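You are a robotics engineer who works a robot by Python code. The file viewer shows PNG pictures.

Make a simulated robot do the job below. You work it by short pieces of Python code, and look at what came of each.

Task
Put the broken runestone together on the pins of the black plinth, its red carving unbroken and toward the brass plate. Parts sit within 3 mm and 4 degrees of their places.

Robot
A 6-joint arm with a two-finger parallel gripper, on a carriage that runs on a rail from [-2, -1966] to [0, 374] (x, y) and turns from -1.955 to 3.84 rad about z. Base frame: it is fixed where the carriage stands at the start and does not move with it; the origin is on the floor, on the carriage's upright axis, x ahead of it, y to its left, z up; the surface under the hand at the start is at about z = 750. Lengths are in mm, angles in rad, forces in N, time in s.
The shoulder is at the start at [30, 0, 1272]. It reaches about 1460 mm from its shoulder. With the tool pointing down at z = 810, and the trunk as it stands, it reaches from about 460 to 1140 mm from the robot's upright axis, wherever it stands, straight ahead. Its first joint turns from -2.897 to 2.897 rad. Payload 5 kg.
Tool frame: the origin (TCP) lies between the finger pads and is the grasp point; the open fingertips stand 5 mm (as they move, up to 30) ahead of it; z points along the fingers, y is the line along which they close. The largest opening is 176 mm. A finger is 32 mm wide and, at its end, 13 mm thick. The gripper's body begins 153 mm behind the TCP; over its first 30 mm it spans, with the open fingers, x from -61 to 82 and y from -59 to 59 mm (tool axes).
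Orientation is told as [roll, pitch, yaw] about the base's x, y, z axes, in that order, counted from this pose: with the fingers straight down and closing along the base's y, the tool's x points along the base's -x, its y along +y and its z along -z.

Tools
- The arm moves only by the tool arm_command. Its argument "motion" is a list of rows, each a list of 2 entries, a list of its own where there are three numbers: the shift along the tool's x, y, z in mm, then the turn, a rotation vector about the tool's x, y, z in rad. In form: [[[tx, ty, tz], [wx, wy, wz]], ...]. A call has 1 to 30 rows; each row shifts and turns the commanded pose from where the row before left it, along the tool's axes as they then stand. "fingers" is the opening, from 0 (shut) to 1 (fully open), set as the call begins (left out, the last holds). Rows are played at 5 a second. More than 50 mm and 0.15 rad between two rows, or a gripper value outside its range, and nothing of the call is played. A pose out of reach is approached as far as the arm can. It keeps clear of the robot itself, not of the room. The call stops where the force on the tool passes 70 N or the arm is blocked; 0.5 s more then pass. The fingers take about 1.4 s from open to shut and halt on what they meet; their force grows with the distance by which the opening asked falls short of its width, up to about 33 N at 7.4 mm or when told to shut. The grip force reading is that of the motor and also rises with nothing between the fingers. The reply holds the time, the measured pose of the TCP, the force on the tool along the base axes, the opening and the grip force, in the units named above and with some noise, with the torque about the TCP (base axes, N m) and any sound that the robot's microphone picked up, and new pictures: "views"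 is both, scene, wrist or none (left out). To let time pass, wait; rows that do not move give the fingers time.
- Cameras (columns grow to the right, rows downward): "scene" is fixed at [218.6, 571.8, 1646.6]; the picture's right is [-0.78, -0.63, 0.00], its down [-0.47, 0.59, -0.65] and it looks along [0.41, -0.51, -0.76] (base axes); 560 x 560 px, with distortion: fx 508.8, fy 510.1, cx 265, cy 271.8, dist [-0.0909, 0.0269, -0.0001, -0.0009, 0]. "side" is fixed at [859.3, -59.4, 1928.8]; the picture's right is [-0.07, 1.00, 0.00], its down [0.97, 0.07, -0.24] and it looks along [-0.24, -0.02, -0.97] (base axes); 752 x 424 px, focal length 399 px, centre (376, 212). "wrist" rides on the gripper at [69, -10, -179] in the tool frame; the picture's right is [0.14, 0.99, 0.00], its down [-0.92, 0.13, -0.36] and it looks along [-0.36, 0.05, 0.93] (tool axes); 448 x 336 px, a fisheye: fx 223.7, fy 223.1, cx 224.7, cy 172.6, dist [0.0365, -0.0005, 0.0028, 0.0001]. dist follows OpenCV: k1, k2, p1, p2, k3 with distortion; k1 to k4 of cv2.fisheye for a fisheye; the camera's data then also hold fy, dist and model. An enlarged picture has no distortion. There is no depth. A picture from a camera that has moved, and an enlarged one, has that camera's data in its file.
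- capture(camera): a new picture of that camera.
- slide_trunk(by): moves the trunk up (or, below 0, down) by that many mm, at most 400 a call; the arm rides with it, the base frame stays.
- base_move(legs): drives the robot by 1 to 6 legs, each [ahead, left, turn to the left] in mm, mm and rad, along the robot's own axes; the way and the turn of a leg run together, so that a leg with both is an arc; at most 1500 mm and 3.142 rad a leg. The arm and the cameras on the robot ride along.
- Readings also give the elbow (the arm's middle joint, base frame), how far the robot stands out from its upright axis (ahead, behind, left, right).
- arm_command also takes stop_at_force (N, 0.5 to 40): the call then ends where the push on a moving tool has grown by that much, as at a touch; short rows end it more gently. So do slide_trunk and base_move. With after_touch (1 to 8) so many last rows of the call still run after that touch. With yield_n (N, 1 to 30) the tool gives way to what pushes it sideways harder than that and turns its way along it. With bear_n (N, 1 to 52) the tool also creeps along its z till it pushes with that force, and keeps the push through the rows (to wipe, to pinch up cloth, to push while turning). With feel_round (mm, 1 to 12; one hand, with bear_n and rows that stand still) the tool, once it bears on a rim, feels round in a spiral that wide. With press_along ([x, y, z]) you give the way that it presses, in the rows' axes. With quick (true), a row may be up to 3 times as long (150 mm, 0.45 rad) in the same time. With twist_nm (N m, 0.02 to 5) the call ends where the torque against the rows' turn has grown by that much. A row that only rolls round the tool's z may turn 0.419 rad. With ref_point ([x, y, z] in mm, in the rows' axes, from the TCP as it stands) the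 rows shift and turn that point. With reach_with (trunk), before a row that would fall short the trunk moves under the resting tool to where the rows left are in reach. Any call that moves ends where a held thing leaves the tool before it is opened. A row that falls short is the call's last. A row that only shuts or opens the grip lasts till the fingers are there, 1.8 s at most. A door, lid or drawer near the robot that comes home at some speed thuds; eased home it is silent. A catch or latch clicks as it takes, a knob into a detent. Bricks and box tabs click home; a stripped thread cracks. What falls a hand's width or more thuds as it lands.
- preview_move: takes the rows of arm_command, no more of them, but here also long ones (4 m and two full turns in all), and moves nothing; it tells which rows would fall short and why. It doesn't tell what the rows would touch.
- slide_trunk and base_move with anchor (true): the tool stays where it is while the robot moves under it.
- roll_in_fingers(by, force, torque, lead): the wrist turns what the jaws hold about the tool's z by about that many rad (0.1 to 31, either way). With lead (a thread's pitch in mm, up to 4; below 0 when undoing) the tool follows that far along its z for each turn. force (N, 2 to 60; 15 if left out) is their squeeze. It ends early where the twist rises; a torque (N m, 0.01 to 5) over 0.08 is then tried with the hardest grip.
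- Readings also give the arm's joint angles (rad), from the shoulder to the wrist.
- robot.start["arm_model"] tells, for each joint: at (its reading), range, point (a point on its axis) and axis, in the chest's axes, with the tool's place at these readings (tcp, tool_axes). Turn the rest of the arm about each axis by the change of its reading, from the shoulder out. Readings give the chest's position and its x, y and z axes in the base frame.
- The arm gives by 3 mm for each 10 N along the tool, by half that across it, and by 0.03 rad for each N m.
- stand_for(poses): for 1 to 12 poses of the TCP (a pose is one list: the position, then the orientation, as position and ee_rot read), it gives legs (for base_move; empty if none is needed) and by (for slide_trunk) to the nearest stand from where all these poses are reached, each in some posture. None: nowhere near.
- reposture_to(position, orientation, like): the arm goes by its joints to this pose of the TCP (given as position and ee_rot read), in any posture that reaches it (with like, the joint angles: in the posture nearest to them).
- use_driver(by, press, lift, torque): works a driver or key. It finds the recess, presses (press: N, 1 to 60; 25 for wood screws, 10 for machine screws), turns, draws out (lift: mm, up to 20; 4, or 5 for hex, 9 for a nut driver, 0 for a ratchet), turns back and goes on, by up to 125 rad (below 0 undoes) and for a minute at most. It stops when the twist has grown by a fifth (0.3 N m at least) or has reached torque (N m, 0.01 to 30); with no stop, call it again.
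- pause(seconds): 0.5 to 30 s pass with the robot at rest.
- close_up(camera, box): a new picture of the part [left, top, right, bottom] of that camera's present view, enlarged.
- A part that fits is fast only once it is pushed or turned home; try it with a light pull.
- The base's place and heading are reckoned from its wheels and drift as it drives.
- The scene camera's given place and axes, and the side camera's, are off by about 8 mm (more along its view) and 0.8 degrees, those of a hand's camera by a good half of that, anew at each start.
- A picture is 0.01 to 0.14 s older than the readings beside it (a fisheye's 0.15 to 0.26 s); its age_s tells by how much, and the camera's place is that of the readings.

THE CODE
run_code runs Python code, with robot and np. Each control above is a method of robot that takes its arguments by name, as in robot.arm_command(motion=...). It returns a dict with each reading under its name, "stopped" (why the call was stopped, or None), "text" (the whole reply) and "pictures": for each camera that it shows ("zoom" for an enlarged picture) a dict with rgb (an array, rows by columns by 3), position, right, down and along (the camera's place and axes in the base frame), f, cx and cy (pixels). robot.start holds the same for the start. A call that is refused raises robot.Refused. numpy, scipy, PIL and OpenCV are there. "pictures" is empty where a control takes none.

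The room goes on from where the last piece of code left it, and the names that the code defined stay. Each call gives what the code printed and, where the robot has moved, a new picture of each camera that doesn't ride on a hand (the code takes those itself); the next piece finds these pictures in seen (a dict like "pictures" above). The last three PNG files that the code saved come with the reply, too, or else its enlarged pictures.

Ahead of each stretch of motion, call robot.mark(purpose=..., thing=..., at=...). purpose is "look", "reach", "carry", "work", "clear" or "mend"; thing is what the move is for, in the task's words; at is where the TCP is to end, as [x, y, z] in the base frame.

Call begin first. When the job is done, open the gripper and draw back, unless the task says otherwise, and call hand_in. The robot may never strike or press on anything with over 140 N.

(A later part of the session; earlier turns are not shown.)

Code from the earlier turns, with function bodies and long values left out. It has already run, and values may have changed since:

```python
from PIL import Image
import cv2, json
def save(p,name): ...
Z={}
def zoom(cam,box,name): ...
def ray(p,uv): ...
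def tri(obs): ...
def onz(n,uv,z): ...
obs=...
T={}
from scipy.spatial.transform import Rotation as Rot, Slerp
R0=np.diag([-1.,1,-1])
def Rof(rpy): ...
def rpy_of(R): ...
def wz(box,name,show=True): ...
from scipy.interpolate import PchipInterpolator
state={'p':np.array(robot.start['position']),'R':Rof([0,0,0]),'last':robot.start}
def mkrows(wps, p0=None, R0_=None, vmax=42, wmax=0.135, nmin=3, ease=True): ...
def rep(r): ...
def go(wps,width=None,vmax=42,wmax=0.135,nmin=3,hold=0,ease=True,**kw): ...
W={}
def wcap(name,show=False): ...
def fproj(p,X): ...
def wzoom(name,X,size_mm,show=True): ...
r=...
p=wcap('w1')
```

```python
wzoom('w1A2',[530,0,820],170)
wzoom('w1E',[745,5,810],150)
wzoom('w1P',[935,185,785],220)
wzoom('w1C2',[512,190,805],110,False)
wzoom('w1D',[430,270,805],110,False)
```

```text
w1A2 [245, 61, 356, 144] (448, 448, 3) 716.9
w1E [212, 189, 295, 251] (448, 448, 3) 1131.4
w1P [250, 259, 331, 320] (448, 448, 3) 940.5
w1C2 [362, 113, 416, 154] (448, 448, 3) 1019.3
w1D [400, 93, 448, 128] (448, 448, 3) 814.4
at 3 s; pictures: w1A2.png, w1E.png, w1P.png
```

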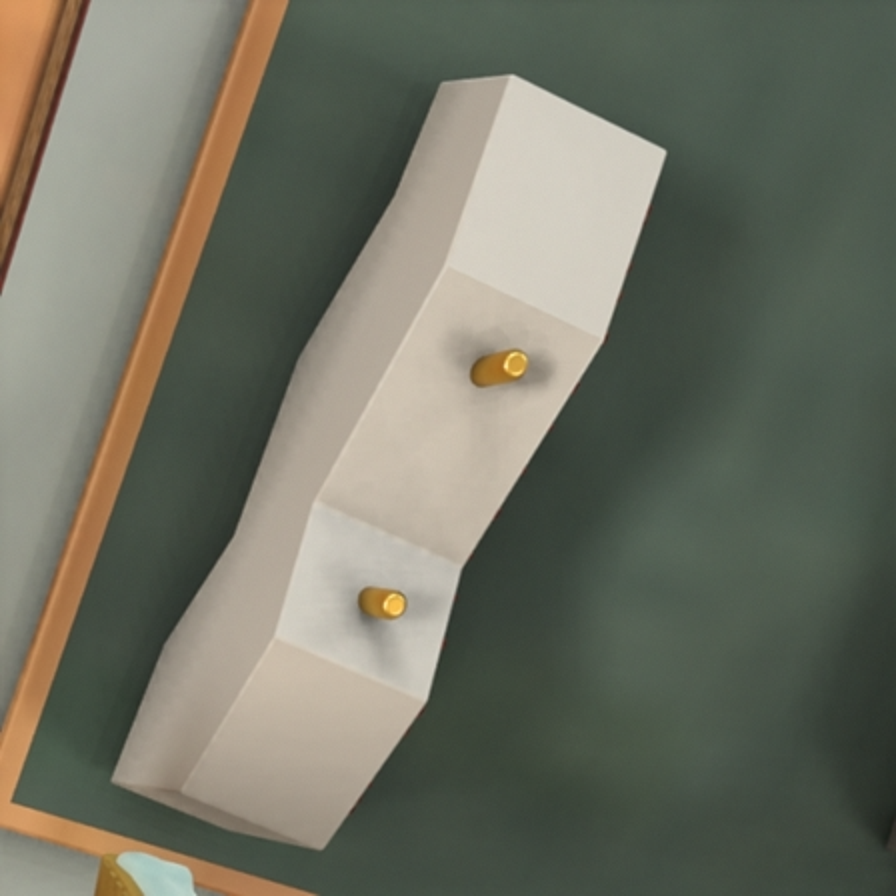

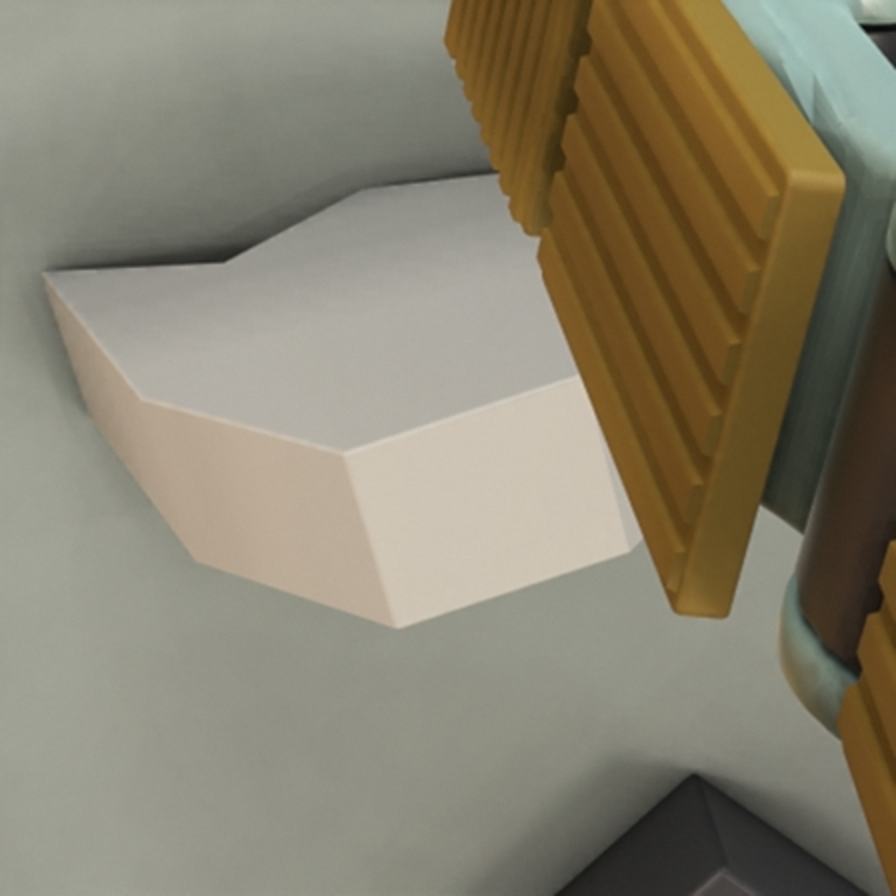

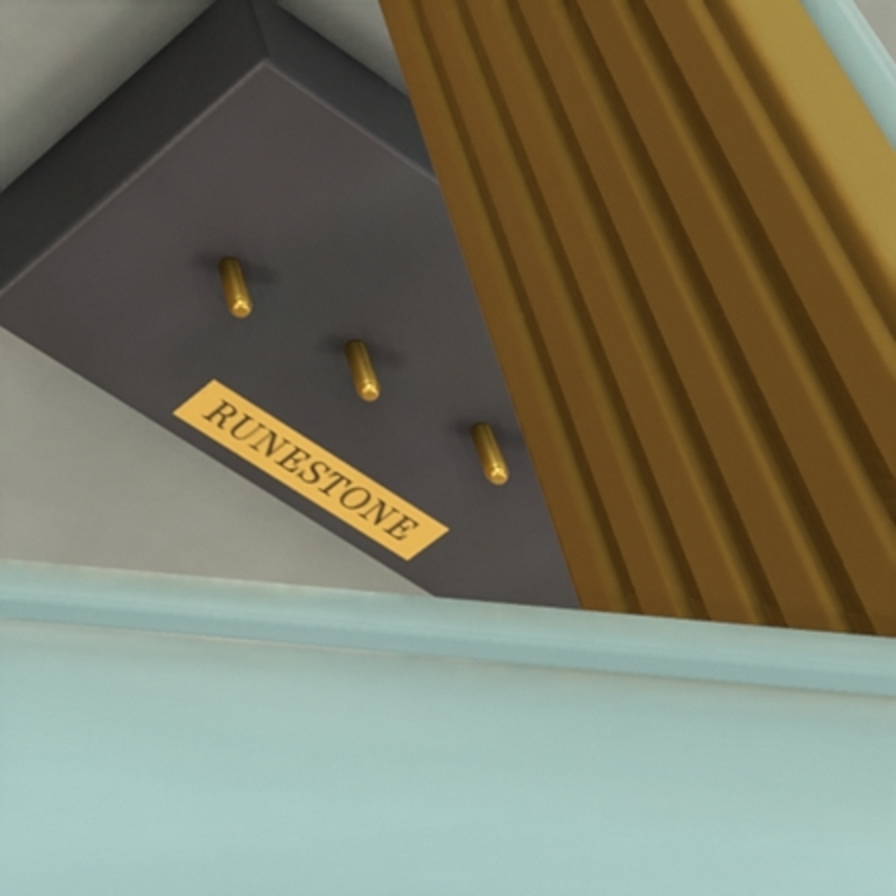

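```python
r=go([([517,191,920],[0,0,0.277])],width=52,hold=1)
p=wcap('w2',True);print({k:v for k,v in p.items() if k!='rgb'})
wzoom('w2C',[515,190,810],125)
wzoom('w2D',[428,288,810],140)
```

```text
11 rows; cmd [517. 191. 920.] [0.    0.    0.277]
{'stopped': None, 'time_s': 5.5, 'position': [516.2, 191.1, 920.2], 'ee_rot': [0.0, -0.001, 0.275], 'wrist_force': [-1.0, 0.9, -0.4], 'ft_torque': [-0.02, 0.05, -0.01], 'gripper_width': 51.8, 'gripper_force': 0.0, 'joint angles': [-0.374, 0.737, 0.0, 2.388, 0.017, 0.016, 0.08]}
  > joints allow a turn about the tool's z of: [4.538, -4.712]
  > trunk travel left (down, up): [-239.0, 111.0]
{'position': array([ 455.2,  162.3, 1099.1]), 'right': array([-4.021e-01,  9.156e-01, -7.000e-04]), 'down': array([0.853 , 0.3749, 0.363 ]), 'along': array([ 0.3326,  0.1454, -0.9318]), 'f': 223.7, 'cx': 224.7, 'cy': 172.6, 'fy': 223.1, 'dist': array([ 0.0365, -0.0005,  0.0028,  0.0001]), 'model': 'fisheye', 'age_s': 0.191, 'tcp': array([516.2, 191.1, 920.2]), 'rpy': array([ 0.   , -0.001,  0.275])}
w2C [178, 104, 273, 175] (448, 448, 3) 1010.3
w2D [269, 75, 367, 149] (448, 448, 3) 778.1
at 5 s; pictures: scene, side, w2.png, w2C.png, w2D.png
```

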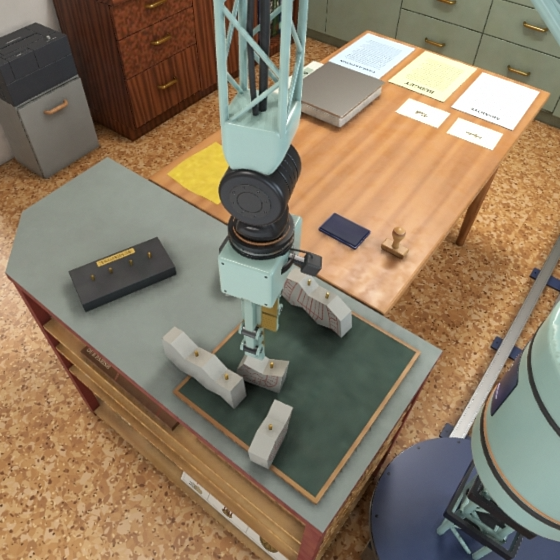

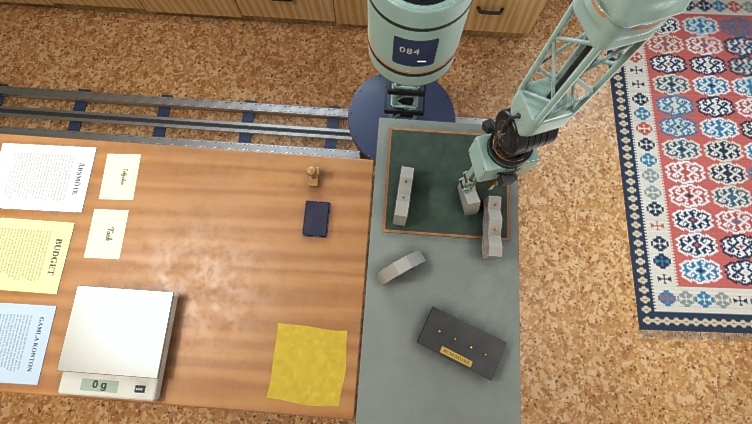

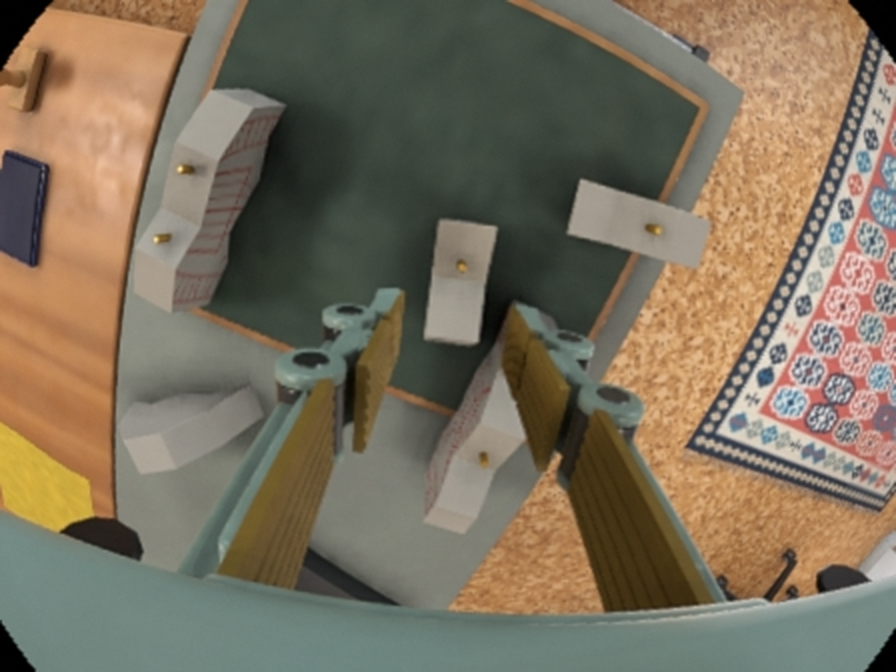

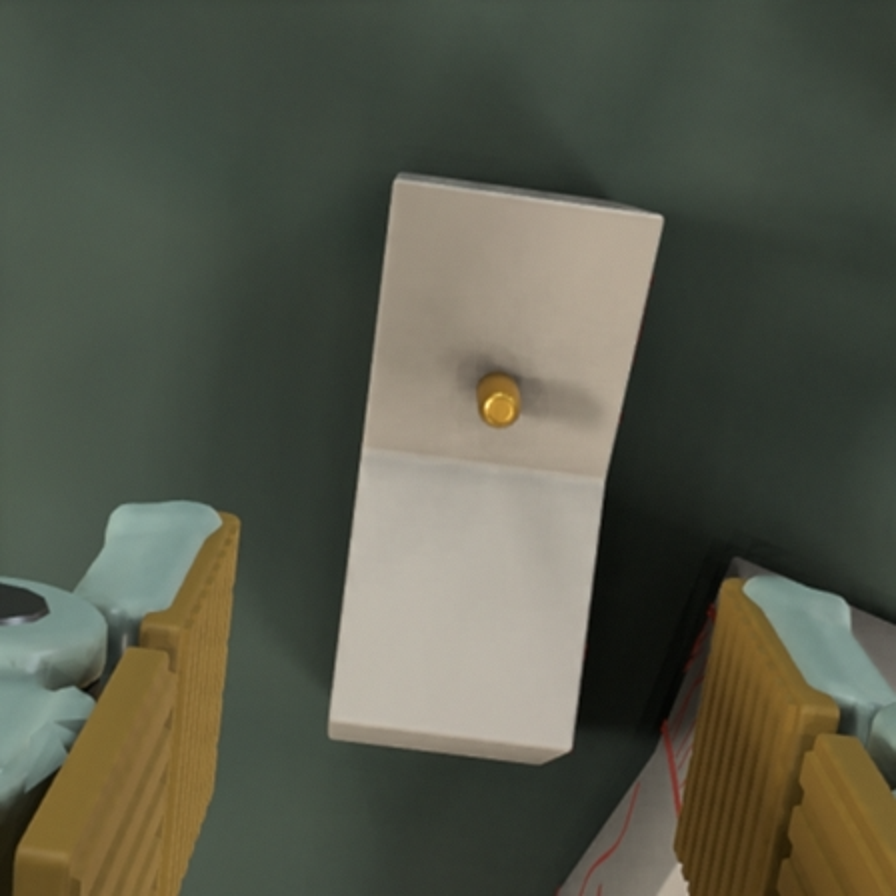

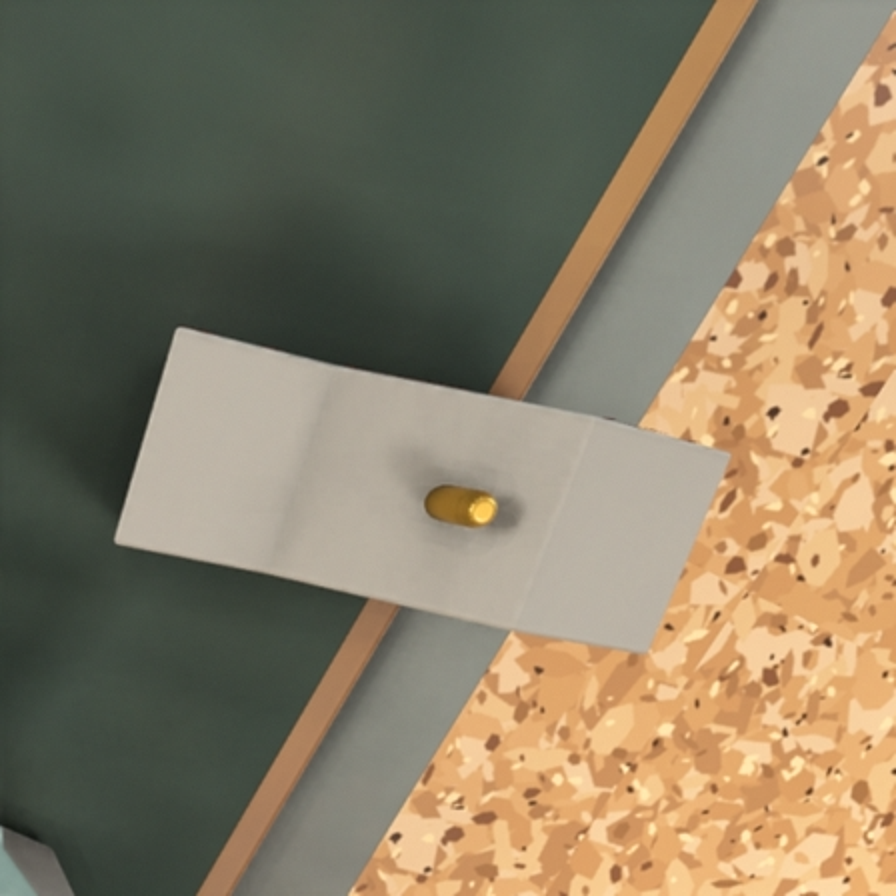

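```python
wzoom('w2A',[530,0,810],190)
wzoom('w2B',[640,255,810],170)
wzoom('w2E',[745,5,810],160)
MP=np.array([69,-10,-179.])
def chk():
    r=robot.pause(seconds=0.5);state['last']=r
    p=robot.capture(camera='wrist')['pictures']['wrist']
    R=Rof(r['ee_rot']);print(r['position'],r['ee_rot'],r['robot x, y, heading'],r['chest position'],'cam in tool',(R.T@(p['position']-np.array(r['position']))).round(2),(R.T@p['along']).round(4),(R.T@p['right']).round(4),p['position'])
chk();chk()
```

```text
w2A [34, 52, 159, 146] (448, 448, 3) 476.6
w2B [178, 188, 285, 268] (448, 448, 3) 868.2
w2E [38, 188, 119, 249] (448, 448, 3) 740.7
[516.6, 191.0, 920.7] [0.0, -0.001, 0.275] [2.5, -2.5, -0.003] [-0.3, 0.3, 1271.4] cam in tool [  66.45  -11.13 -178.87] [-0.359   0.0501  0.932 ] [1.385e-01 9.903e-01 1.000e-04] [ 455.5  162.2 1099.5]
[517.9, 190.8, 920.1] [0.0, -0.001, 0.275] [2.5, -2.5, -0.003] [-0.3, 0.3, 1271.4] cam in tool [  67.67  -10.68 -179.57] [-0.359   0.0501  0.932 ] [1.385e-01 9.904e-01 1.000e-04] [ 455.5  162.1 1099.6]
at 6 s; pictures: scene, side, w2A.png, w2B.png, w2E.png
```

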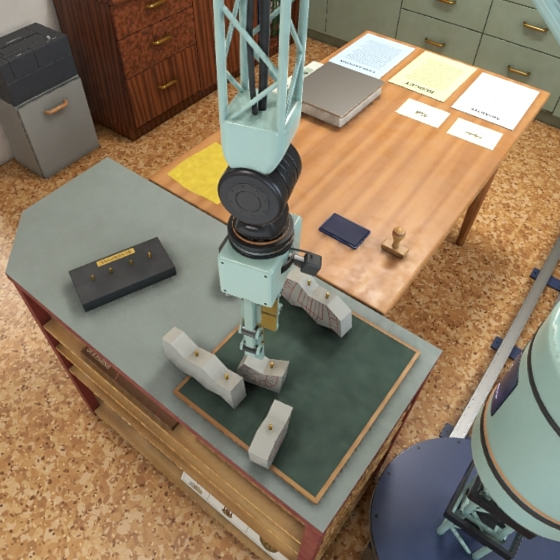

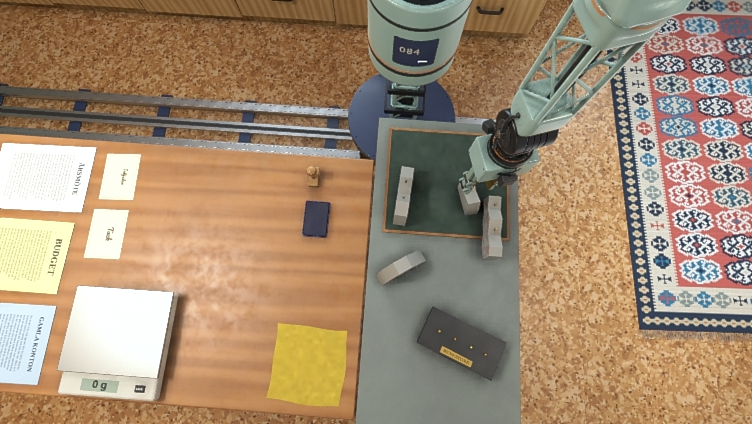

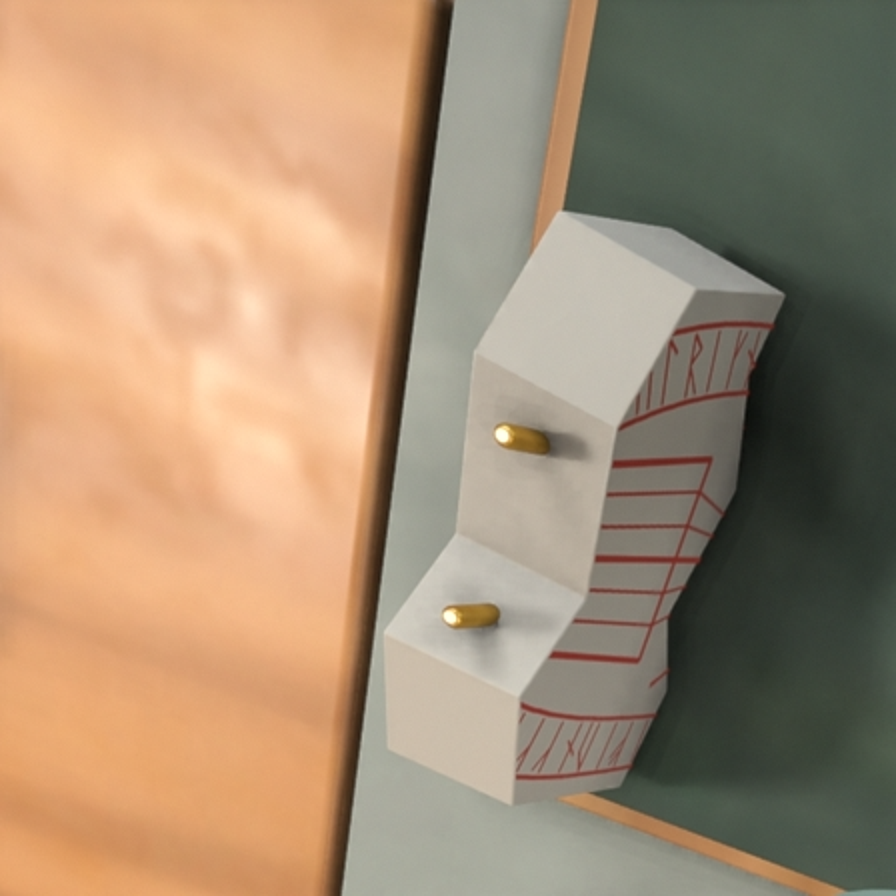

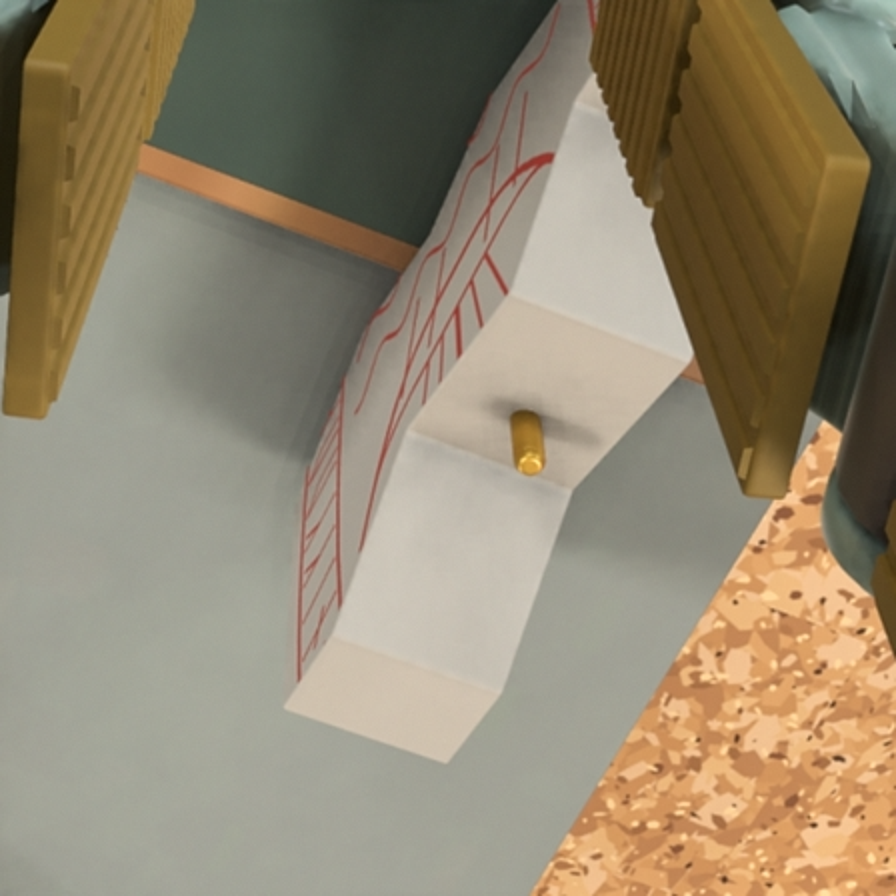

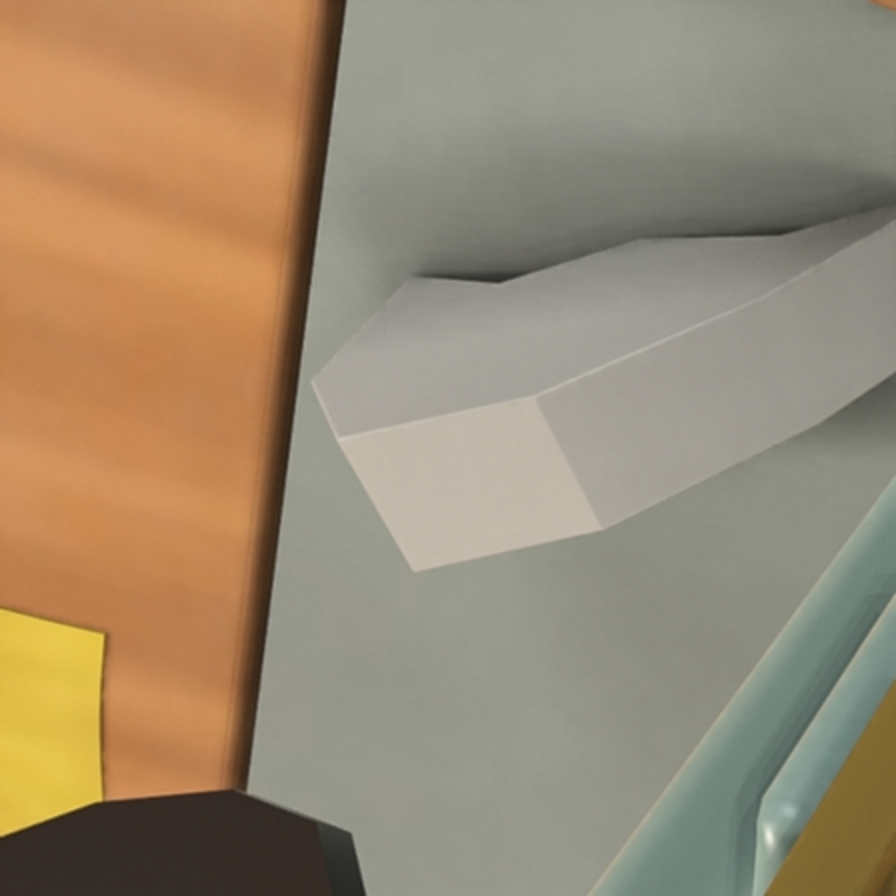

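```python
from scipy.optimize import least_squares
for n in Z:
    if n[0]=='s': Z[n]['cam']='scene'
    elif n[0]=='d': Z[n]['cam']='side'
    elif n.startswith('w0'): Z[n]['cam']='wrist';Z[n]['stop']='w0'
# ---------- model
V0={'BL':(-95,0),'BS':(8,0),'BR':(95,0),'K':(2,32),
'1_0':(-92,62),'1_1':(-58,76),'1_2':(-20,60),'1_3':(11,66),'1_4':(47,53),'1_5':(87,71),
'2_0':(-86,125),'2_1':(-49,115),'2_2':(-19,132),'2_3':(25,112),'2_4':(60,128),'2_5':(86,121),
'3_0':(-75,175),'3_1':(-37,187),'3_2':(-9,168),'3_3':(37,178),'3_4':(75,162),
'T1':(-55,215),'T2':(-20,240),'T3':(20,238),'T4':(55,205),
'pD':(-40,82),'pC':(62,72),'pB0':(-62,132),'pB1':(11,131),'pA0':(-22,192),'pA1':(25,189)}
POLY={'C':['BS','BR','1_5','1_4','1_3','K'],'D':['BL','BS','K','1_3','1_2','1_1','1_0'],
'B':['1_0','1_1','1_2','1_3','1_4','1_5','2_5','2_4','2_3','2_2','2_1','2_0'],
'A':['2_0','2_1','2_2','2_3','2_4','2_5','3_4','3_3','3_2','3_1','3_0'],
'E':['3_0','3_1','3_2','3_3','3_4','T4','T3','T2','T1']}
PINS={'C':['pC'],'D':['pD'],'B':['pB0','pB1'],'A':['pA0','pA1'],'E':[]}
par={};pri={}
def addp(n,v,s):
    par[n]=np.array(v,float);pri[n]=(np.array(v,float),np.ones(len(par[n]))*np.array(s,float))
for k,v in V0.items(): addp('v'+k,v,30)
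pri['vBL']=(np.array([-95.,0]),np.array([30,.01]));pri['vBS']=(np.array([8.,0]),np.array([30,.01]));pri['vBR']=(np.array([95.,0]),np.array([30,.01]))
addp('t',[35],3)
addp('cscene',[0]*6,[6]*3+[.012]*3);addp('cside',[0]*6,[6]*3+[.012]*3);addp('cwrist',[0]*6,[3]*3+[.006]*3)
for s in('w0','w1','w2'): addp('s'+s,[0]*6,[.7]*3+[.001]*3)
# pose: origin xyz, normal azimuth, tilt about normal, lean
def pose_init(name,vert,side,X,phi,st=.2):
    ea=np.array([-np.sin(phi),np.cos(phi),0]);en=np.array([np.cos(phi),np.sin(phi),0])
    a,h=V0[vert];O=X-a*ea-np.array([0,0,h])-side*17.5*en
    addp('o'+name,list(O)+[phi,0,0],[50,50,50,.3,st,.003])
pose_init('C','1_4',1,T['Cf1'],np.radians(105.9),.003);pose_init('D','1_2',1,T['Df1'],np.radians(191.6),.02)
pose_init('B','2_2',1,T['Bf2'],np.radians(-90));pose_init('A','3_2',1,T['Af2'],np.radians(85));pose_init('E','T2',1,T['Ef2'],np.radians(33))
addp('oP',[935,185,786,np.radians(-22),0,0],[50,50,50,.3,.002,.002])
addp('pl',[109,53,14,0,67,25,-22,-67],[9,9,5,5,9,9,9,9]) # half len, half depth, pin height, pin n offset, pin a x4
def frame(o):
    phi=o[3];en=np.array([np.cos(phi),np.sin(phi),0]);ea=np.array([-np.sin(phi),np.cos(phi),0])
    M=np.c_[ea,[0,0,1],en]@Rot.from_rotvec([o[5],0,o[4]]).as_matrix()
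    return o[:3],M
def local(P,piece,v,side):
    if piece[0]=='P':
        pl=P['pl']
        if v[0]=='P': return np.array([pl[3+int(v[1])],pl[2],pl[3]])
        sa,sn={'c1':(1,1),'c2':(-1,1),'c3':(-1,-1),'c4':(1,-1)}[v]
        return np.array([sa*pl[0],0,sn*pl[1]])
    return np.r_[P['v'+v],side*P['t'][0]/2]
def world(P,piece,v,side=0):
    O,M=frame(P['o'+piece]);return O+M@local(P,piece,v,side)
def camera(P,n):
    p=Z[n];Rc=np.c_[p['right'],p['down'],p['along']];U,_,Vt=np.linalg.svd(Rc);Rc=U@Vt;o=np.array(p['position'],float)
    if p['cam']=='wrist':
        c=P['s'+p['stop']];o=o+c[:3];Rc=Rot.from_rotvec(c[3:]).as_matrix()@Rc
    c=P['c'+p['cam']];o=o+Rc@c[:3];Rc=Rc@Rot.from_rotvec(c[3:]).as_matrix()
    return o,Rc
def proj(cam,n,X):
    o,Rc=cam;q=(np.asarray(X)-o)@Rc;p=Z[n]
    return np.stack([p['cx']+p['f']*q[...,0]/q[...,2],p['cy']+p['f']*q[...,1]/q[...,2]],-1)
OB=[]
def ob(n,piece,sc,**kw):
    for k,uv in kw.items():
        if piece[0]=='P': v,side=k,0
        elif k[0]=='p': v,side=k,0
        else: v,side=k[1:],{'f':1,'b':-1}[k[0]]
        OB.append((n,piece,v,side,(np.array(uv,float)+.5)/sc))
mp={'Cp':('C','pC'),'Dp':('D','pD'),'Ap1':('A','pA0'),'Ap2':('A','pA1'),'Bp1':('B','pB1'),'Bp2':('B','pB0')}
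for k,o in obs.items():
    for n,uv in o:
        if k in mp: ob(n,mp[k][0],1,**{mp[k][1]:uv})
        elif k[0]=='P': ob(n,'P',1,**{(k[1:] if k[1]=='c' else k):uv})
        else:
            i=int(k[2]);v={'C':'1_%d'%(5-i),'D':'1_%d'%(3-i),'B':'2_%d'%i,'A':'3_%d'%(4-i),'E':'T%d'%(4-i)}[k[0]]
            ob(n,k[0],1,**{k[1]+v:uv})
ob('sA','A',1,f2_0=(65,221),f2_1=(140,294),f2_2=(204,311),f2_3=(297,410),f2_4=(369,436),f2_5=(437,490),b2_5=(498,428))
ob('dA','A',1,b2_0=(289,382),f2_0=(360,393))
ob('sB','B',1,b1_0=(444,505),b1_1=(368,430),b1_2=(290,391),b1_3=(221,331),b1_4=(149,290),b1_5=(63,209),f1_0=(511,431))
ob('sC','C',1,fBR=(379,441));ob('dCD','C',1,bBR=(197,222),bBS=(245,392),fBS=(312,379),fK=(323,358))
ob('sD','D',1,fBL=(255,518),bBL=(138,463));ob('dCD','D',1,bBS=(384,171))
ob('w1A2','A',2,b3_4=(511,74),f3_4=(667,151),b3_3=(447,266),f3_3=(604,341),b3_2=(316,500),f3_2=(461,568),b3_1=(277,636),f3_1=(427,701),b3_0=(181,790),f3_0=(322,850),b2_5=(441,83),b2_4=(396,197),b2_3=(299,358),b2_2=(235,538),b2_1=(165,644),b2_0=(112,781),pA1=(515,364),pA0=(393,604))
ob('w1C','C',2,bBR=(114,405),bBS=(45,658),bK=(108,673),b1_5=(292,398),f1_5=(417,401),b1_4=(199,528),f1_4=(311,529),b1_3=(196,655),f1_3=(308,657),pC=(325,498))
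ob('w1C','D',2,fBS=(457,280),bBS=(410,391),f1_3=(628,258),b1_3=(564,394),pD=(850,344))
ob('w1B','B',2,f2_0=(582,197),b2_0=(677,232),f2_1=(474,298),b2_1=(566,331),f2_2=(466,408),b2_2=(563,439),f2_3=(342,497),b2_3=(432,524),f2_4=(323,616),b2_4=(415,640),f2_5=(270,664),b2_5=(356,688),f1_2=(289,314),f1_3=(256,402),f1_4=(176,465),f1_5=(153,562),pB0=(604,294),pB1=(463,505))
ob('w1E','E',2,b3_0=(44,272),b3_1=(226,262),b3_2=(362,190),bT1=(143,400),bT2=(345,454),fT1=(196,560),fT2=(397,628),fT3=(630,552))
ob('w1P','P',2,P4=(240,309),P3=(370,393),P2=(499,476),c3=(266,62))
ob('w2C','C',2,b1_5=(396,177),f1_5=(663,216),b1_4=(363,449),f1_4=(605,479),b1_3=(329,722),f1_3=(573,749),pC=(501,408))
ob('w2D','D',2,f1_3=(178,327),b1_3=(114,543),f1_2=(335,367),b1_2=(272,575),f1_1=(595,417),b1_1=(516,628),f1_0=(730,453),b1_0=(648,653),pD=(482,510))
ob('w2A','A',2,b3_4=(561,211),f3_4=(696,288),b3_3=(475,352),f3_3=(616,426),b3_2=(457,534),f3_2=(586,596),b3_1=(385,633),f3_1=(519,697),b3_0=(389,750),f3_0=(512,804),f2_5=(785,294),b2_5=(669,227),f2_3=(736,492),f2_2=(668,620),f2_1=(666,692),f2_0=(624,787),pA1=(503,435),pA0=(451,616))
ob('w2B','B',2,f2_2=(511,292),b2_2=(692,360),f2_3=(409,430),b2_3=(572,490),f2_4=(336,637),b2_4=(502,692),f2_5=(284,708),b2_5=(446,763),pB1=(531,465),f2_1=(577,101))
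ob('w2E','E',2,b3_0=(412,277),b3_1=(500,284),b3_2=(640,240),b3_3=(780,235),bT1=(312,383),bT2=(339,439),bT3=(535,396),fT2=(415,572),fT3=(604,529),bT4=(762,298),fT4=(815,428))
ob('w0a','E',1,b3_0=(84,113),b3_1=(136,100),b3_2=(153,84),b3_3=(217,67),b3_4=(248,46),bT2=(240,121),fT2=(241,155),bT3=(286,98),fT3=(286,132),f3_0=(86,143))
ob('w0a','P',1,P4=(226,277),P3=(255,295),P2=(285,312),P1=(310,328),c3=(228,213),c4=(363,299),c1=(275,365))
ob('w0b','A',1,pA1=(366,311),pA0=(335,357))
ob('dE','E',1,b3_0=(186,272),f3_0=(223,334),b3_4=(452,123),f3_4=(487,184));ob('sE','E',1,f3_4=(202,465),b3_4=(305,472))
EXTRA=[]
def resid_pts(P,OBs,cams):
    fr={};out=[]
    for n,piece,v,side,uv in OBs:
        if n not in cams: cams[n]=camera(P,n)
        if piece not in fr: fr[piece]=frame(P['o'+piece])
        O,M=fr[piece];out.append(proj(cams[n],n,O+M@local(P,piece,v,side))-uv)
    return np.array(out).reshape(-1,2)
def solve(free=None,OBs=None,verbose=True):
    free=list(par) if free is None else free;OBs=OB if OBs is None else OBs
    idx=np.cumsum([0]+[len(par[k]) for k in free])
    def un(x):
        P=dict(par)
        for i,k in enumerate(free): P[k]=x[idx[i]:idx[i+1]]
        return P
    def f(x):
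        P=un(x);r=resid_pts(P,OBs,{}).ravel()/0.8
        r=np.sign(r)*np.sqrt(2*(np.sqrt(1+(r/1.5)**2)-1))*1.5
        return np.concatenate([r,[(P['vBL'][0]+P['vBR'][0])*100]]+[(P[k]-pri[k][0])/pri[k][1] for k in free]+[e(P) for e in EXTRA])
    x0=np.concatenate([par[k] for k in free]);sc=np.concatenate([np.minimum(pri[k][1],1) for k in free])
    s=least_squares(f,x0,x_scale='jac',max_nfev=30)
    par.update(un(s.x));cov=np.linalg.inv(s.jac.T@s.jac);sd=np.sqrt(np.diag(cov))
    SD={k:sd[idx[i]:idx[i+1]] for i,k in enumerate(free)}
    r=resid_pts(par,OBs,{});e=np.linalg.norm(r,axis=1)
    print('cost',round(s.cost,1),'median px',np.median(e).round(2),'n',len(e))
    if verbose:
        for o,rr,ee in zip(OBs,r,e):
            if ee>2.5: print('  big',o[:4],rr.round(1))
    return SD
np.set_printoptions(suppress=True,precision=4,linewidth=160)
import time;t0=time.time();SD=solve();print(time.time()-t0)
for k in par: print(k,par[k].round(4 if k[0] in 'cso' else 2),SD[k].round(4 if k[0] in 'cso' else 2))
```

```text
cost 273.2 median px 0.87 n 275
  big ('sD', 'D', '1_1', 1) [1.2 4. ]
  big ('sD', 'D', '1_0', 1) [-2.1  1.5]
  big ('sA', 'A', '3_4', -1) [-0.1 -2.9]
  big ('sA', 'A', '3_2', 1) [-3.5 -2.7]
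  big ('sA', 'A', '2_4', 1) [10.6  0.4]
  big ('w1B', 'B', '1_3', 1) [-0.2 -2.7]
  big ('w0a', 'E', '3_0', -1) [-2.8 -0.7]
  big ('w0a', 'P', 'c3', 0) [2.5 1. ]
39.373382568359375
vBL [-84.39  -0.  ] [0.29 0.01]
vBS [-7.8  0. ] [0.3  0.01]
vBR [84.39 -0.  ] [0.29 0.01]
vK [-4.28 31.39] [0.41 0.86]
v1_0 [-90.97  58.2 ] [0.31 0.61]
v1_1 [-57.97  72.52] [0.32 0.54]
v1_2 [-19.57  56.9 ] [0.25 0.48]
v1_3 [11.77 64.93] [0.24 0.42]
v1_4 [49.51 51.57] [0.26 0.43]
v1_5 [88.96 68.88] [0.32 0.44]
v2_0 [-86.91 123.8 ] [0.55 0.84]
v2_1 [-49.47 114.66] [0.49 0.68]
v2_2 [-19.35 134.29] [0.57 0.61]
v2_3 [ 25.67 117.64] [0.5  0.57]
v2_4 [ 60.59 137.84] [0.61 0.64]
v2_5 [ 86.63 132.2 ] [0.59 0.71]
v3_0 [-75.79 188.83] [0.9  0.93]
v3_1 [-38.27 202.31] [0.98 0.81]
v3_2 [ -9.86 186.12] [0.88 0.73]
v3_3 [ 36.8  197.18] [0.95 0.73]
v3_4 [ 75.43 181.58] [0.86 0.8 ]
vT1 [-52.47 242.79] [1.27 0.96]
vT2 [-17.26 272.07] [1.45 0.86]
vT3 [ 22.73 264.58] [1.4  0.83]
vT4 [ 53.94 232.28] [1.32 1.09]
vpD [-41.38  80.14] [0.35 0.49]
vpC [61.43 70.56] [0.31 0.48]
vpB0 [-63.27 132.02] [0.6  0.78]
vpB1 [ 10.53 137.44] [0.61 0.63]
vpA0 [-23.95 208.44] [1.02 0.8 ]
vpA1 [ 23.93 208.44] [1.02 0.75]
t [35.28] [0.09]
cscene [ 3.4619 -0.2303 -6.6895 -0.0068  0.0039  0.0077] [2.7438 2.7594 2.7364 0.0016 0.0019 0.0017]
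cside [ 2.4442  1.9584  2.3434 -0.0018  0.0002  0.0007] [3.143  3.0503 2.959  0.0021 0.002  0.0019]
cwrist [-0.4866  0.2428  0.2692  0.0065 -0.002   0.009 ] [2.3853 2.3563 2.5367 0.0019 0.0014 0.0018]
sw0 [-0.3862 -0.3183  0.2941  0.0015 -0.0013  0.0014] [0.6485 0.6564 0.6211 0.0009 0.0009 0.0008]
sw1 [ 1.1956  1.1201 -0.4599 -0.0021  0.0013 -0.0037] [0.4758 0.4924 0.4754 0.0008 0.0008 0.0007]
sw2 [-0.7504 -0.8543  0.1547  0.0004 -0.      0.002 ] [0.6124 0.6195 0.5557 0.0008 0.0008 0.0007]
oC [559.4859 206.8304 756.2091   1.8488  -0.0015  -0.0005] [2.6616 2.6053 2.7706 0.0025 0.0028 0.0022]
oD [433.806  250.3772 756.1089   3.3511  -0.0067  -0.0034] [2.5857 2.5622 2.8014 0.0023 0.006  0.0022]
oB [609.3    262.3378 698.8142  -1.5727  -0.0207   0.0023] [2.8057 2.6948 2.8399 0.0021 0.0062 0.002 ]
oA [534.9815   1.0916 638.9498   1.4833  -0.0404  -0.0017] [2.719  2.5457 2.9192 0.0021 0.0068 0.0018]
oE [736.4574  15.7396 563.5852   0.5786   0.0455  -0.0007] [2.9412 2.8853 2.9914 0.0025 0.0078 0.002 ]
oP [936.0143 185.6788 776.7859  -0.3855  -0.0007  -0.0008] [3.069  2.9621 2.7931 0.0023 0.0016 0.0019]
pl [109.41  53.94  14.35  -0.08  66.4   24.19 -23.87 -69.98] [0.28 0.21 0.34 0.24 0.35 0.31 0.31 0.34]
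at 6 s; pictures: none, as the robot has not moved
```

```python
OB[:]=[o for o in OB if not (o[:4] in [('sA','A','2_4',1),('sD','D','1_1',1),('sA','A','3_2',1)])]
for s in('w0','w1','w2'): pri['s'+s]=(np.zeros(6),np.array([1.3]*3+[.003]*3))
# faster solver: vectorised, block-sparse jacobian
def solve(free=None,OBs=None,verbose=True,iters=12):
    free=list(par) if free is None else free;OBs=OB if OBs is None else OBs
    idx=np.cumsum([0]+[len(par[k]) for k in free]);N=idx[-1]
    dep={k:[] for k in free}
    for i,(n,piece,v,side,uv) in enumerate(OBs):
        ks=['c'+Z[n]['cam'],'o'+piece]+(['s'+Z[n]['stop']] if Z[n]['cam']=='wrist' else [])+(['pl'] if piece[0]=='P' else ['v'+v,'t'])
        for k in ks:
            if k in dep: dep[k].append(i)
    ex=lambda P:np.concatenate([[(P['vBL'][0]+P['vBR'][0])*100]]+[np.atleast_1d(e(P)) for e in EXTRA])
    for it in range(iters):
        cams={};r=resid_pts(par,OBs,cams);e0=ex(par);J=np.zeros((len(OBs),2,N));Je=np.zeros((len(e0),N))
        for i,k in enumerate(free):
            sub=[OBs[j] for j in dep[k]]
            for j in range(len(par[k])):
                P=dict(par);P[k]=par[k].copy();P[k][j]+=1e-6
                if sub: J[dep[k],:,idx[i]+j]=(resid_pts(P,sub,{} if k[0] in 'cs' else cams)-r[dep[k]])/1e-6
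                Je[:,idx[i]+j]=(ex(P)-e0)/1e-6
        e=np.linalg.norm(r,axis=1);w=1/0.7/(1+(e/1.5)**2)**.5
        x=np.concatenate([par[k] for k in free]);m=np.concatenate([pri[k][0] for k in free]);sg=np.concatenate([pri[k][1] for k in free])
        A=np.vstack([(J*w[:,None,None]).reshape(-1,N),Je,np.diag(1/sg)]);b=np.concatenate([(r*w[:,None]).ravel(),e0,(x-m)/sg])
        H=A.T@A;dx=-np.linalg.solve(H,A.T@b);x=x+dx
        for i,k in enumerate(free): par[k]=x[idx[i]:idx[i+1]]
        sd=np.sqrt(np.diag(np.linalg.inv(H)))
        if np.max(np.abs(dx)/sd)<.03: break
    r=resid_pts(par,OBs,{});e=np.linalg.norm(r,axis=1)
    print('it',it,'cost',round(b@b/2,1),'median px',np.median(e).round(2),'n',len(e))
    if verbose:
        for o,rr,ee in zip(OBs,r,e):
            if ee>2.5: print('  big',o[:4],rr.round(1))
    return {k:sd[idx[i]:idx[i+1]] for i,k in enumerate(free)}
def showpar(ks=None):
    for k in (ks or par): print(k,par[k].round(4 if k[0] in 'cso' else 2),SD[k].round(4 if k[0] in 'cso' else 2) if k in SD else '')
t0=time.time();SD=solve();print(time.time()-t0);showpar()
def rect(n,piece,side,sc=3):
    a,h=np.meshgrid(np.arange(-110,110,1/sc),np.arange(285,-10,-1/sc))
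    O,M=frame(par['o'+piece]);X=O+np.stack([a,h,np.full_like(a,side*par['t'][0]/2)],-1)@M.T
    uv=proj(camera(par,n),n,X)-.5
    im=cv2.remap(Z[n]['rgb'],uv[...,0].astype('f4'),uv[...,1].astype('f4'),cv2.INTER_CUBIC)
    m=np.zeros(a.shape,'u1');cv2.fillPoly(m,[np.array([[(par['v'+v][0]+110)*sc,(285-par['v'+v][1])*sc] for v in POLY[piece]]).round().astype('i4')],1)
    return im,m>0
can=None
for n,pc in(('sC','C'),('sD','D'),('w1B','B'),('sA','A'),('dE','E')):
    im,m=rect(n,pc,1)
    if can is None: can=np.full_like(im,255)
    can[m]=im[m]
can[::6,330]=(0,0,255)
Image.fromarray(can).save('stone.png')
def onface(n,piece,uv,sc=1,side=1):
    o,Rc=camera(par,n);p=Z[n];uv=(np.array(uv)+.5)/sc;d=Rc@np.array([(uv[0]-p['cx'])/p['f'],(uv[1]-p['cy'])/p['f'],1])
    O,M=frame(par['o'+piece]);o=M.T@(o-O);d=M.T@d;return (o+d*(side*par['t'][0]/2-o[2])/d[2])[:2]
print('mast',onface('w2A','A',(597,559),2),onface('w2A','A',(699,560),2),onface('sA','A',(263,257)),onface('sA','A',(246,354)),onface('w1B','B',(374,424),2),onface('w1B','B',(403,447),2))
print('sail',onface('w2A','A',(710,459),2),onface('w2A','A',(639,660),2),onface('sA','A',(322,385)),onface('sA','A',(175,271)))
```

```text
it 6 cost 175.7 median px 0.75 n 272
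  big ('sD', 'D', '1_2', 1) [-0.2  2.5]
  big ('sD', 'D', '1_0', 1) [-2.2  2.3]
  big ('sA', 'A', '3_4', -1) [-0.  -3.3]
  big ('sB', 'B', '1_4', -1) [1.4 2.4]
  big ('sB', 'B', '1_5', -1) [ 2.6 -0. ]
  big ('w1B', 'B', '1_3', 1) [-0.1 -2.7]
  big ('w1B', 'B', '1_4', 1) [ 1.9 -1.7]
  big ('w0a', 'E', '3_0', -1) [-2.9 -0.7]
  big ('w0a', 'P', 'c3', 0) [2.6 1. ]
  big ('dE', 'E', '3_0', 1) [-2.5  0.7]
2.1471195220947266
vBL [-84.17  -0.  ] [0.33 0.01]
vBS [-7.9  0. ] [0.3  0.01]
vBR [84.17 -0.  ] [0.33 0.01]
vK [-4.21 31.79] [0.45 0.74]
v1_0 [-90.92  58.26] [0.35 0.6 ]
v1_1 [-57.97  72.4 ] [0.33 0.55]
v1_2 [-19.51  56.75] [0.24 0.47]
v1_3 [11.72 64.89] [0.22 0.41]
v1_4 [49.29 51.42] [0.27 0.41]
v1_5 [88.73 68.89] [0.35 0.43]
v2_0 [-86.96 123.43] [0.57 0.87]
v2_1 [-49.51 114.43] [0.49 0.72]
v2_2 [-19.5  134.16] [0.57 0.67]
v2_3 [ 25.48 117.75] [0.5  0.63]
v2_4 [ 60.49 137.74] [0.62 0.72]
v2_5 [ 86.28 132.43] [0.61 0.79]
v3_0 [-76.16 188.31] [0.92 1.  ]
v3_1 [-38.77 201.97] [0.99 0.9 ]
v3_2 [-10.45 186.11] [0.88 0.82]
v3_3 [ 36.2 197.2] [0.96 0.84]
v3_4 [ 74.82 181.89] [0.88 0.9 ]
vT1 [-52.99 242.56] [1.28 1.07]
vT2 [-17.92 271.91] [1.47 1.02]
vT3 [ 22.05 264.66] [1.42 1.  ]
vT4 [ 53.38 232.58] [1.32 1.17]
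vpD [-41.25  80.15] [0.34 0.48]
vpC [61.27 70.53] [0.31 0.46]
vpB0 [-63.32 131.7 ] [0.6  0.81]
vpB1 [ 10.35 137.35] [0.6  0.68]
vpA0 [-24.52 207.99] [1.03 0.89]
vpA1 [ 23.31 208.27] [1.03 0.86]
t [35.23] [0.11]
cscene [ 4.1793 -0.161  -5.1372 -0.006   0.0036  0.007 ] [3.0144 2.9004 3.076  0.002  0.0022 0.0023]
cside [ 3.632   1.8332  3.4211 -0.0019 -0.0012  0.0003] [3.1807 3.1043 3.2112 0.0022 0.0021 0.0026]
cwrist [-0.7453  0.5905 -0.2024  0.006  -0.0023  0.0072] [2.4342 2.4115 2.5623 0.0024 0.0023 0.0028]
sw0 [-0.2627 -0.5042  0.2645  0.0023 -0.0018  0.0015] [1.1509 1.1657 1.061  0.0021 0.002  0.0019]
sw1 [ 1.3177  1.9779 -0.0618 -0.0041  0.0025 -0.005 ] [0.8394 0.8259 0.8349 0.0018 0.0018 0.0018]
sw2 [-0.8338 -1.6497 -0.1405  0.0012  0.0005  0.0016] [1.0521 1.0691 0.9147 0.0019 0.0019 0.0018]
oC [559.436  205.9466 756.9304   1.85    -0.0014  -0.    ] [2.7652 2.7002 3.0583 0.0031 0.0028 0.0021]
oD [434.063  249.2312 756.7022   3.3515  -0.0042  -0.0019] [2.7396 2.6979 3.0837 0.0029 0.0058 0.0022]
oB [609.0392 261.3121 699.506   -1.5723  -0.0232   0.0017] [2.9234 2.8013 3.1764 0.0028 0.0065 0.0021]
oA [535.486    0.4459 640.1034   1.4839  -0.0448  -0.0006] [2.8456 2.6434 3.3007 0.0028 0.007  0.0018]
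oE [736.6656  14.9444 564.4013   0.5803   0.041   -0.0008] [3.0547 2.9605 3.4614 0.003  0.0079 0.002 ]
oP [935.3676 185.0725 777.9013  -0.3844  -0.0004  -0.0006] [3.1987 3.0682 3.1083 0.0028 0.0016 0.0019]
pl [109.21  53.81  14.07  -0.07  66.37  24.09 -23.84 -69.85] [0.35 0.23 0.32 0.22 0.35 0.28 0.29 0.35]
mast [  0.736  186.6136] [  0.3994 126.182 ] [  0.6179 186.7135] [  0.7525 127.1244] [ -1.1797 111.6568] [  0.5408 124.8857]
sail [ 33.577  143.1437] [-34.5305 143.0111] [ 33.6814 142.1145] [-34.7993 143.4032]
at 6 s; pictures: stone.png
```

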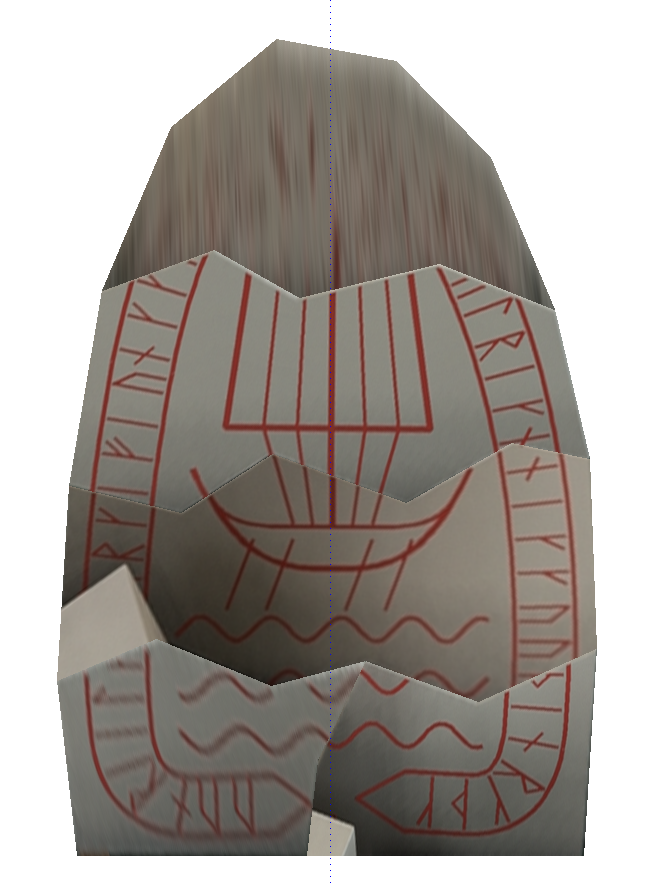

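```python
MR=Rof(robot.start['ee_rot']).T@np.c_[W['w2']['right'],W['w2']['down'],W['w2']['along']]
MR=Rof([0,-.001,.275]).T@np.c_[W['w2']['right'],W['w2']['down'],W['w2']['along']];U,_,Vt=np.linalg.svd(MR);MR=U@Vt
print(MR)
for s in W:
    R=Rof(W[s]['rpy']);print(s,R.T@(W[s]['position']-W[s]['tcp']),Rot.from_matrix((R@MR).T@np.c_[W[s]['right'],W[s]['down'],W[s]['along']]).as_rotvec())
def toolray(n,uv,sc=2):
    p=Z[n];uv=(np.array(uv)+.5)/sc;c=par['cwrist']
    d=MR@Rot.from_rotvec(c[3:]).as_matrix()@np.array([(uv[0]-p['cx'])/p['f'],(uv[1]-p['cy'])/p['f'],1]);return d
# finger pad corners -> camera place in tool frame
pts=[((238,517),16,-25.9),((724,581),16,25.9),((213,793),-16,-25.9),((676,852),-16,25.9)]
def f(x):
    out=[]
    for uv,xx,yy in pts:
        d=toolray('w2C',uv);q=np.array([xx,yy,0])-x[:3];out+=list(q[:2]-d[:2]/d[2]*q[2])
    return out
s=least_squares(f,[69,-10,-205]);print(s.x,np.round(s.fun,2))
o,Rc=camera(par,'w2C');Rt=Rc@(MR@Rot.from_rotvec(par['cwrist'][3:]).as_matrix()).T
print('tool rpy by model',rpy_of(Rt),'tip centre by model',o-Rt@s.x,'tcp by nominal',o-Rt@(MP+MR@par['cwrist'][:3]))
def com(piece):
    q=np.array([par['v'+v] for v in POLY[piece]]);r=np.roll(q,-1,0);c=q[:,0]*r[:,1]-r[:,0]*q[:,1];A=c.sum()/2
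    return ((q+r)*c[:,None]).sum(0)/6/A,A
for pc in POLY:
    c,A=com(pc);O,M=frame(par['o'+pc]);print(pc,c.round(1),round(A*35.2/1000),'cm3',(O+M@np.r_[c,0]).round(1))
```

```text
[[ 0.1384 -0.9232 -0.3587]
 [ 0.9904  0.1292  0.0496]
 [ 0.0005 -0.3621  0.9321]]
w1 [  68.9499  -10.529  -180.5769] [-0.0021 -0.0007  0.0009]
w2 [  66.3496  -11.1535 -178.9664] [0. 0. 0.]
[  70.1125  -11.9298 -207.9   ] [ 0.11  0.24  0.29  0.05 -0.35 -0.   -0.05 -0.29]
tool rpy by model [ 0.0013 -0.0008  0.2766] tip centre by model [519.3898 191.0838 891.5364] tcp by nominal [518.0961 189.3714 920.0305]
C [42.2 29.1] 184 cm3 [518.8 194.3 785.9]
D [-45.3  33.6] 194 cm3 [424.7 293.4 790.5]
B [ 4.8 93.8] 398 cm3 [616.  261.1 793.1]
A [ -5.2 158.1] 378 cm3 [533.6   0.5 798.3]
E [ -1.2 224.4] 279 cm3 [742.2   6.2 788.5]
at 6 s; pictures: none, as the robot has not moved
```

```python
r=robot.close_up(camera='wrist',box=[130,130,210,210]);q=r['pictures']['zoom'];q['cam']='wrist';q['stop']='w2';Z['fl']=q
CAMT=np.array([70.1,-11.9,-179.4])
# rectify left finger onto the plane x=14 of the tool: columns y -80..-10, rows z 40..-100
y,z=np.meshgrid(np.arange(-80,-10,.2),np.arange(40,-100,-.2));X=np.stack([np.full_like(y,14),y,z],-1)-CAMT
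qq=X@(MR@Rot.from_rotvec(par['cwrist'][3:]).as_matrix())
im=cv2.remap(q['rgb'],(q['cx']+q['f']*qq[...,0]/qq[...,2]-.5).astype('f4'),(q['cy']+q['f']*qq[...,1]/qq[...,2]-.5).astype('f4'),cv2.INTER_CUBIC)
im[::50,::3]=255;im[::3,::50]=255
Image.fromarray(im).save('fl.png')
zoom('scene',[215,285,305,375],'sF');Z['sF']['cam']='scene'
```

```text
sF (560, 560, 3) {'position': array([ 218.6,  571.8, 1646.6]), 'right': array([-0.7806, -0.6251,  0.    ]), 'down': array([-0.4739,  0.5918, -0.6521]), 'along': array([ 0.4076, -0.509 , -0.7581]), 'f': 3152.0, 'cx': 311.0, 'cy': -81.1, 'age_s': 0.088}
at 6 s; pictures: fl.png, sF.png
```

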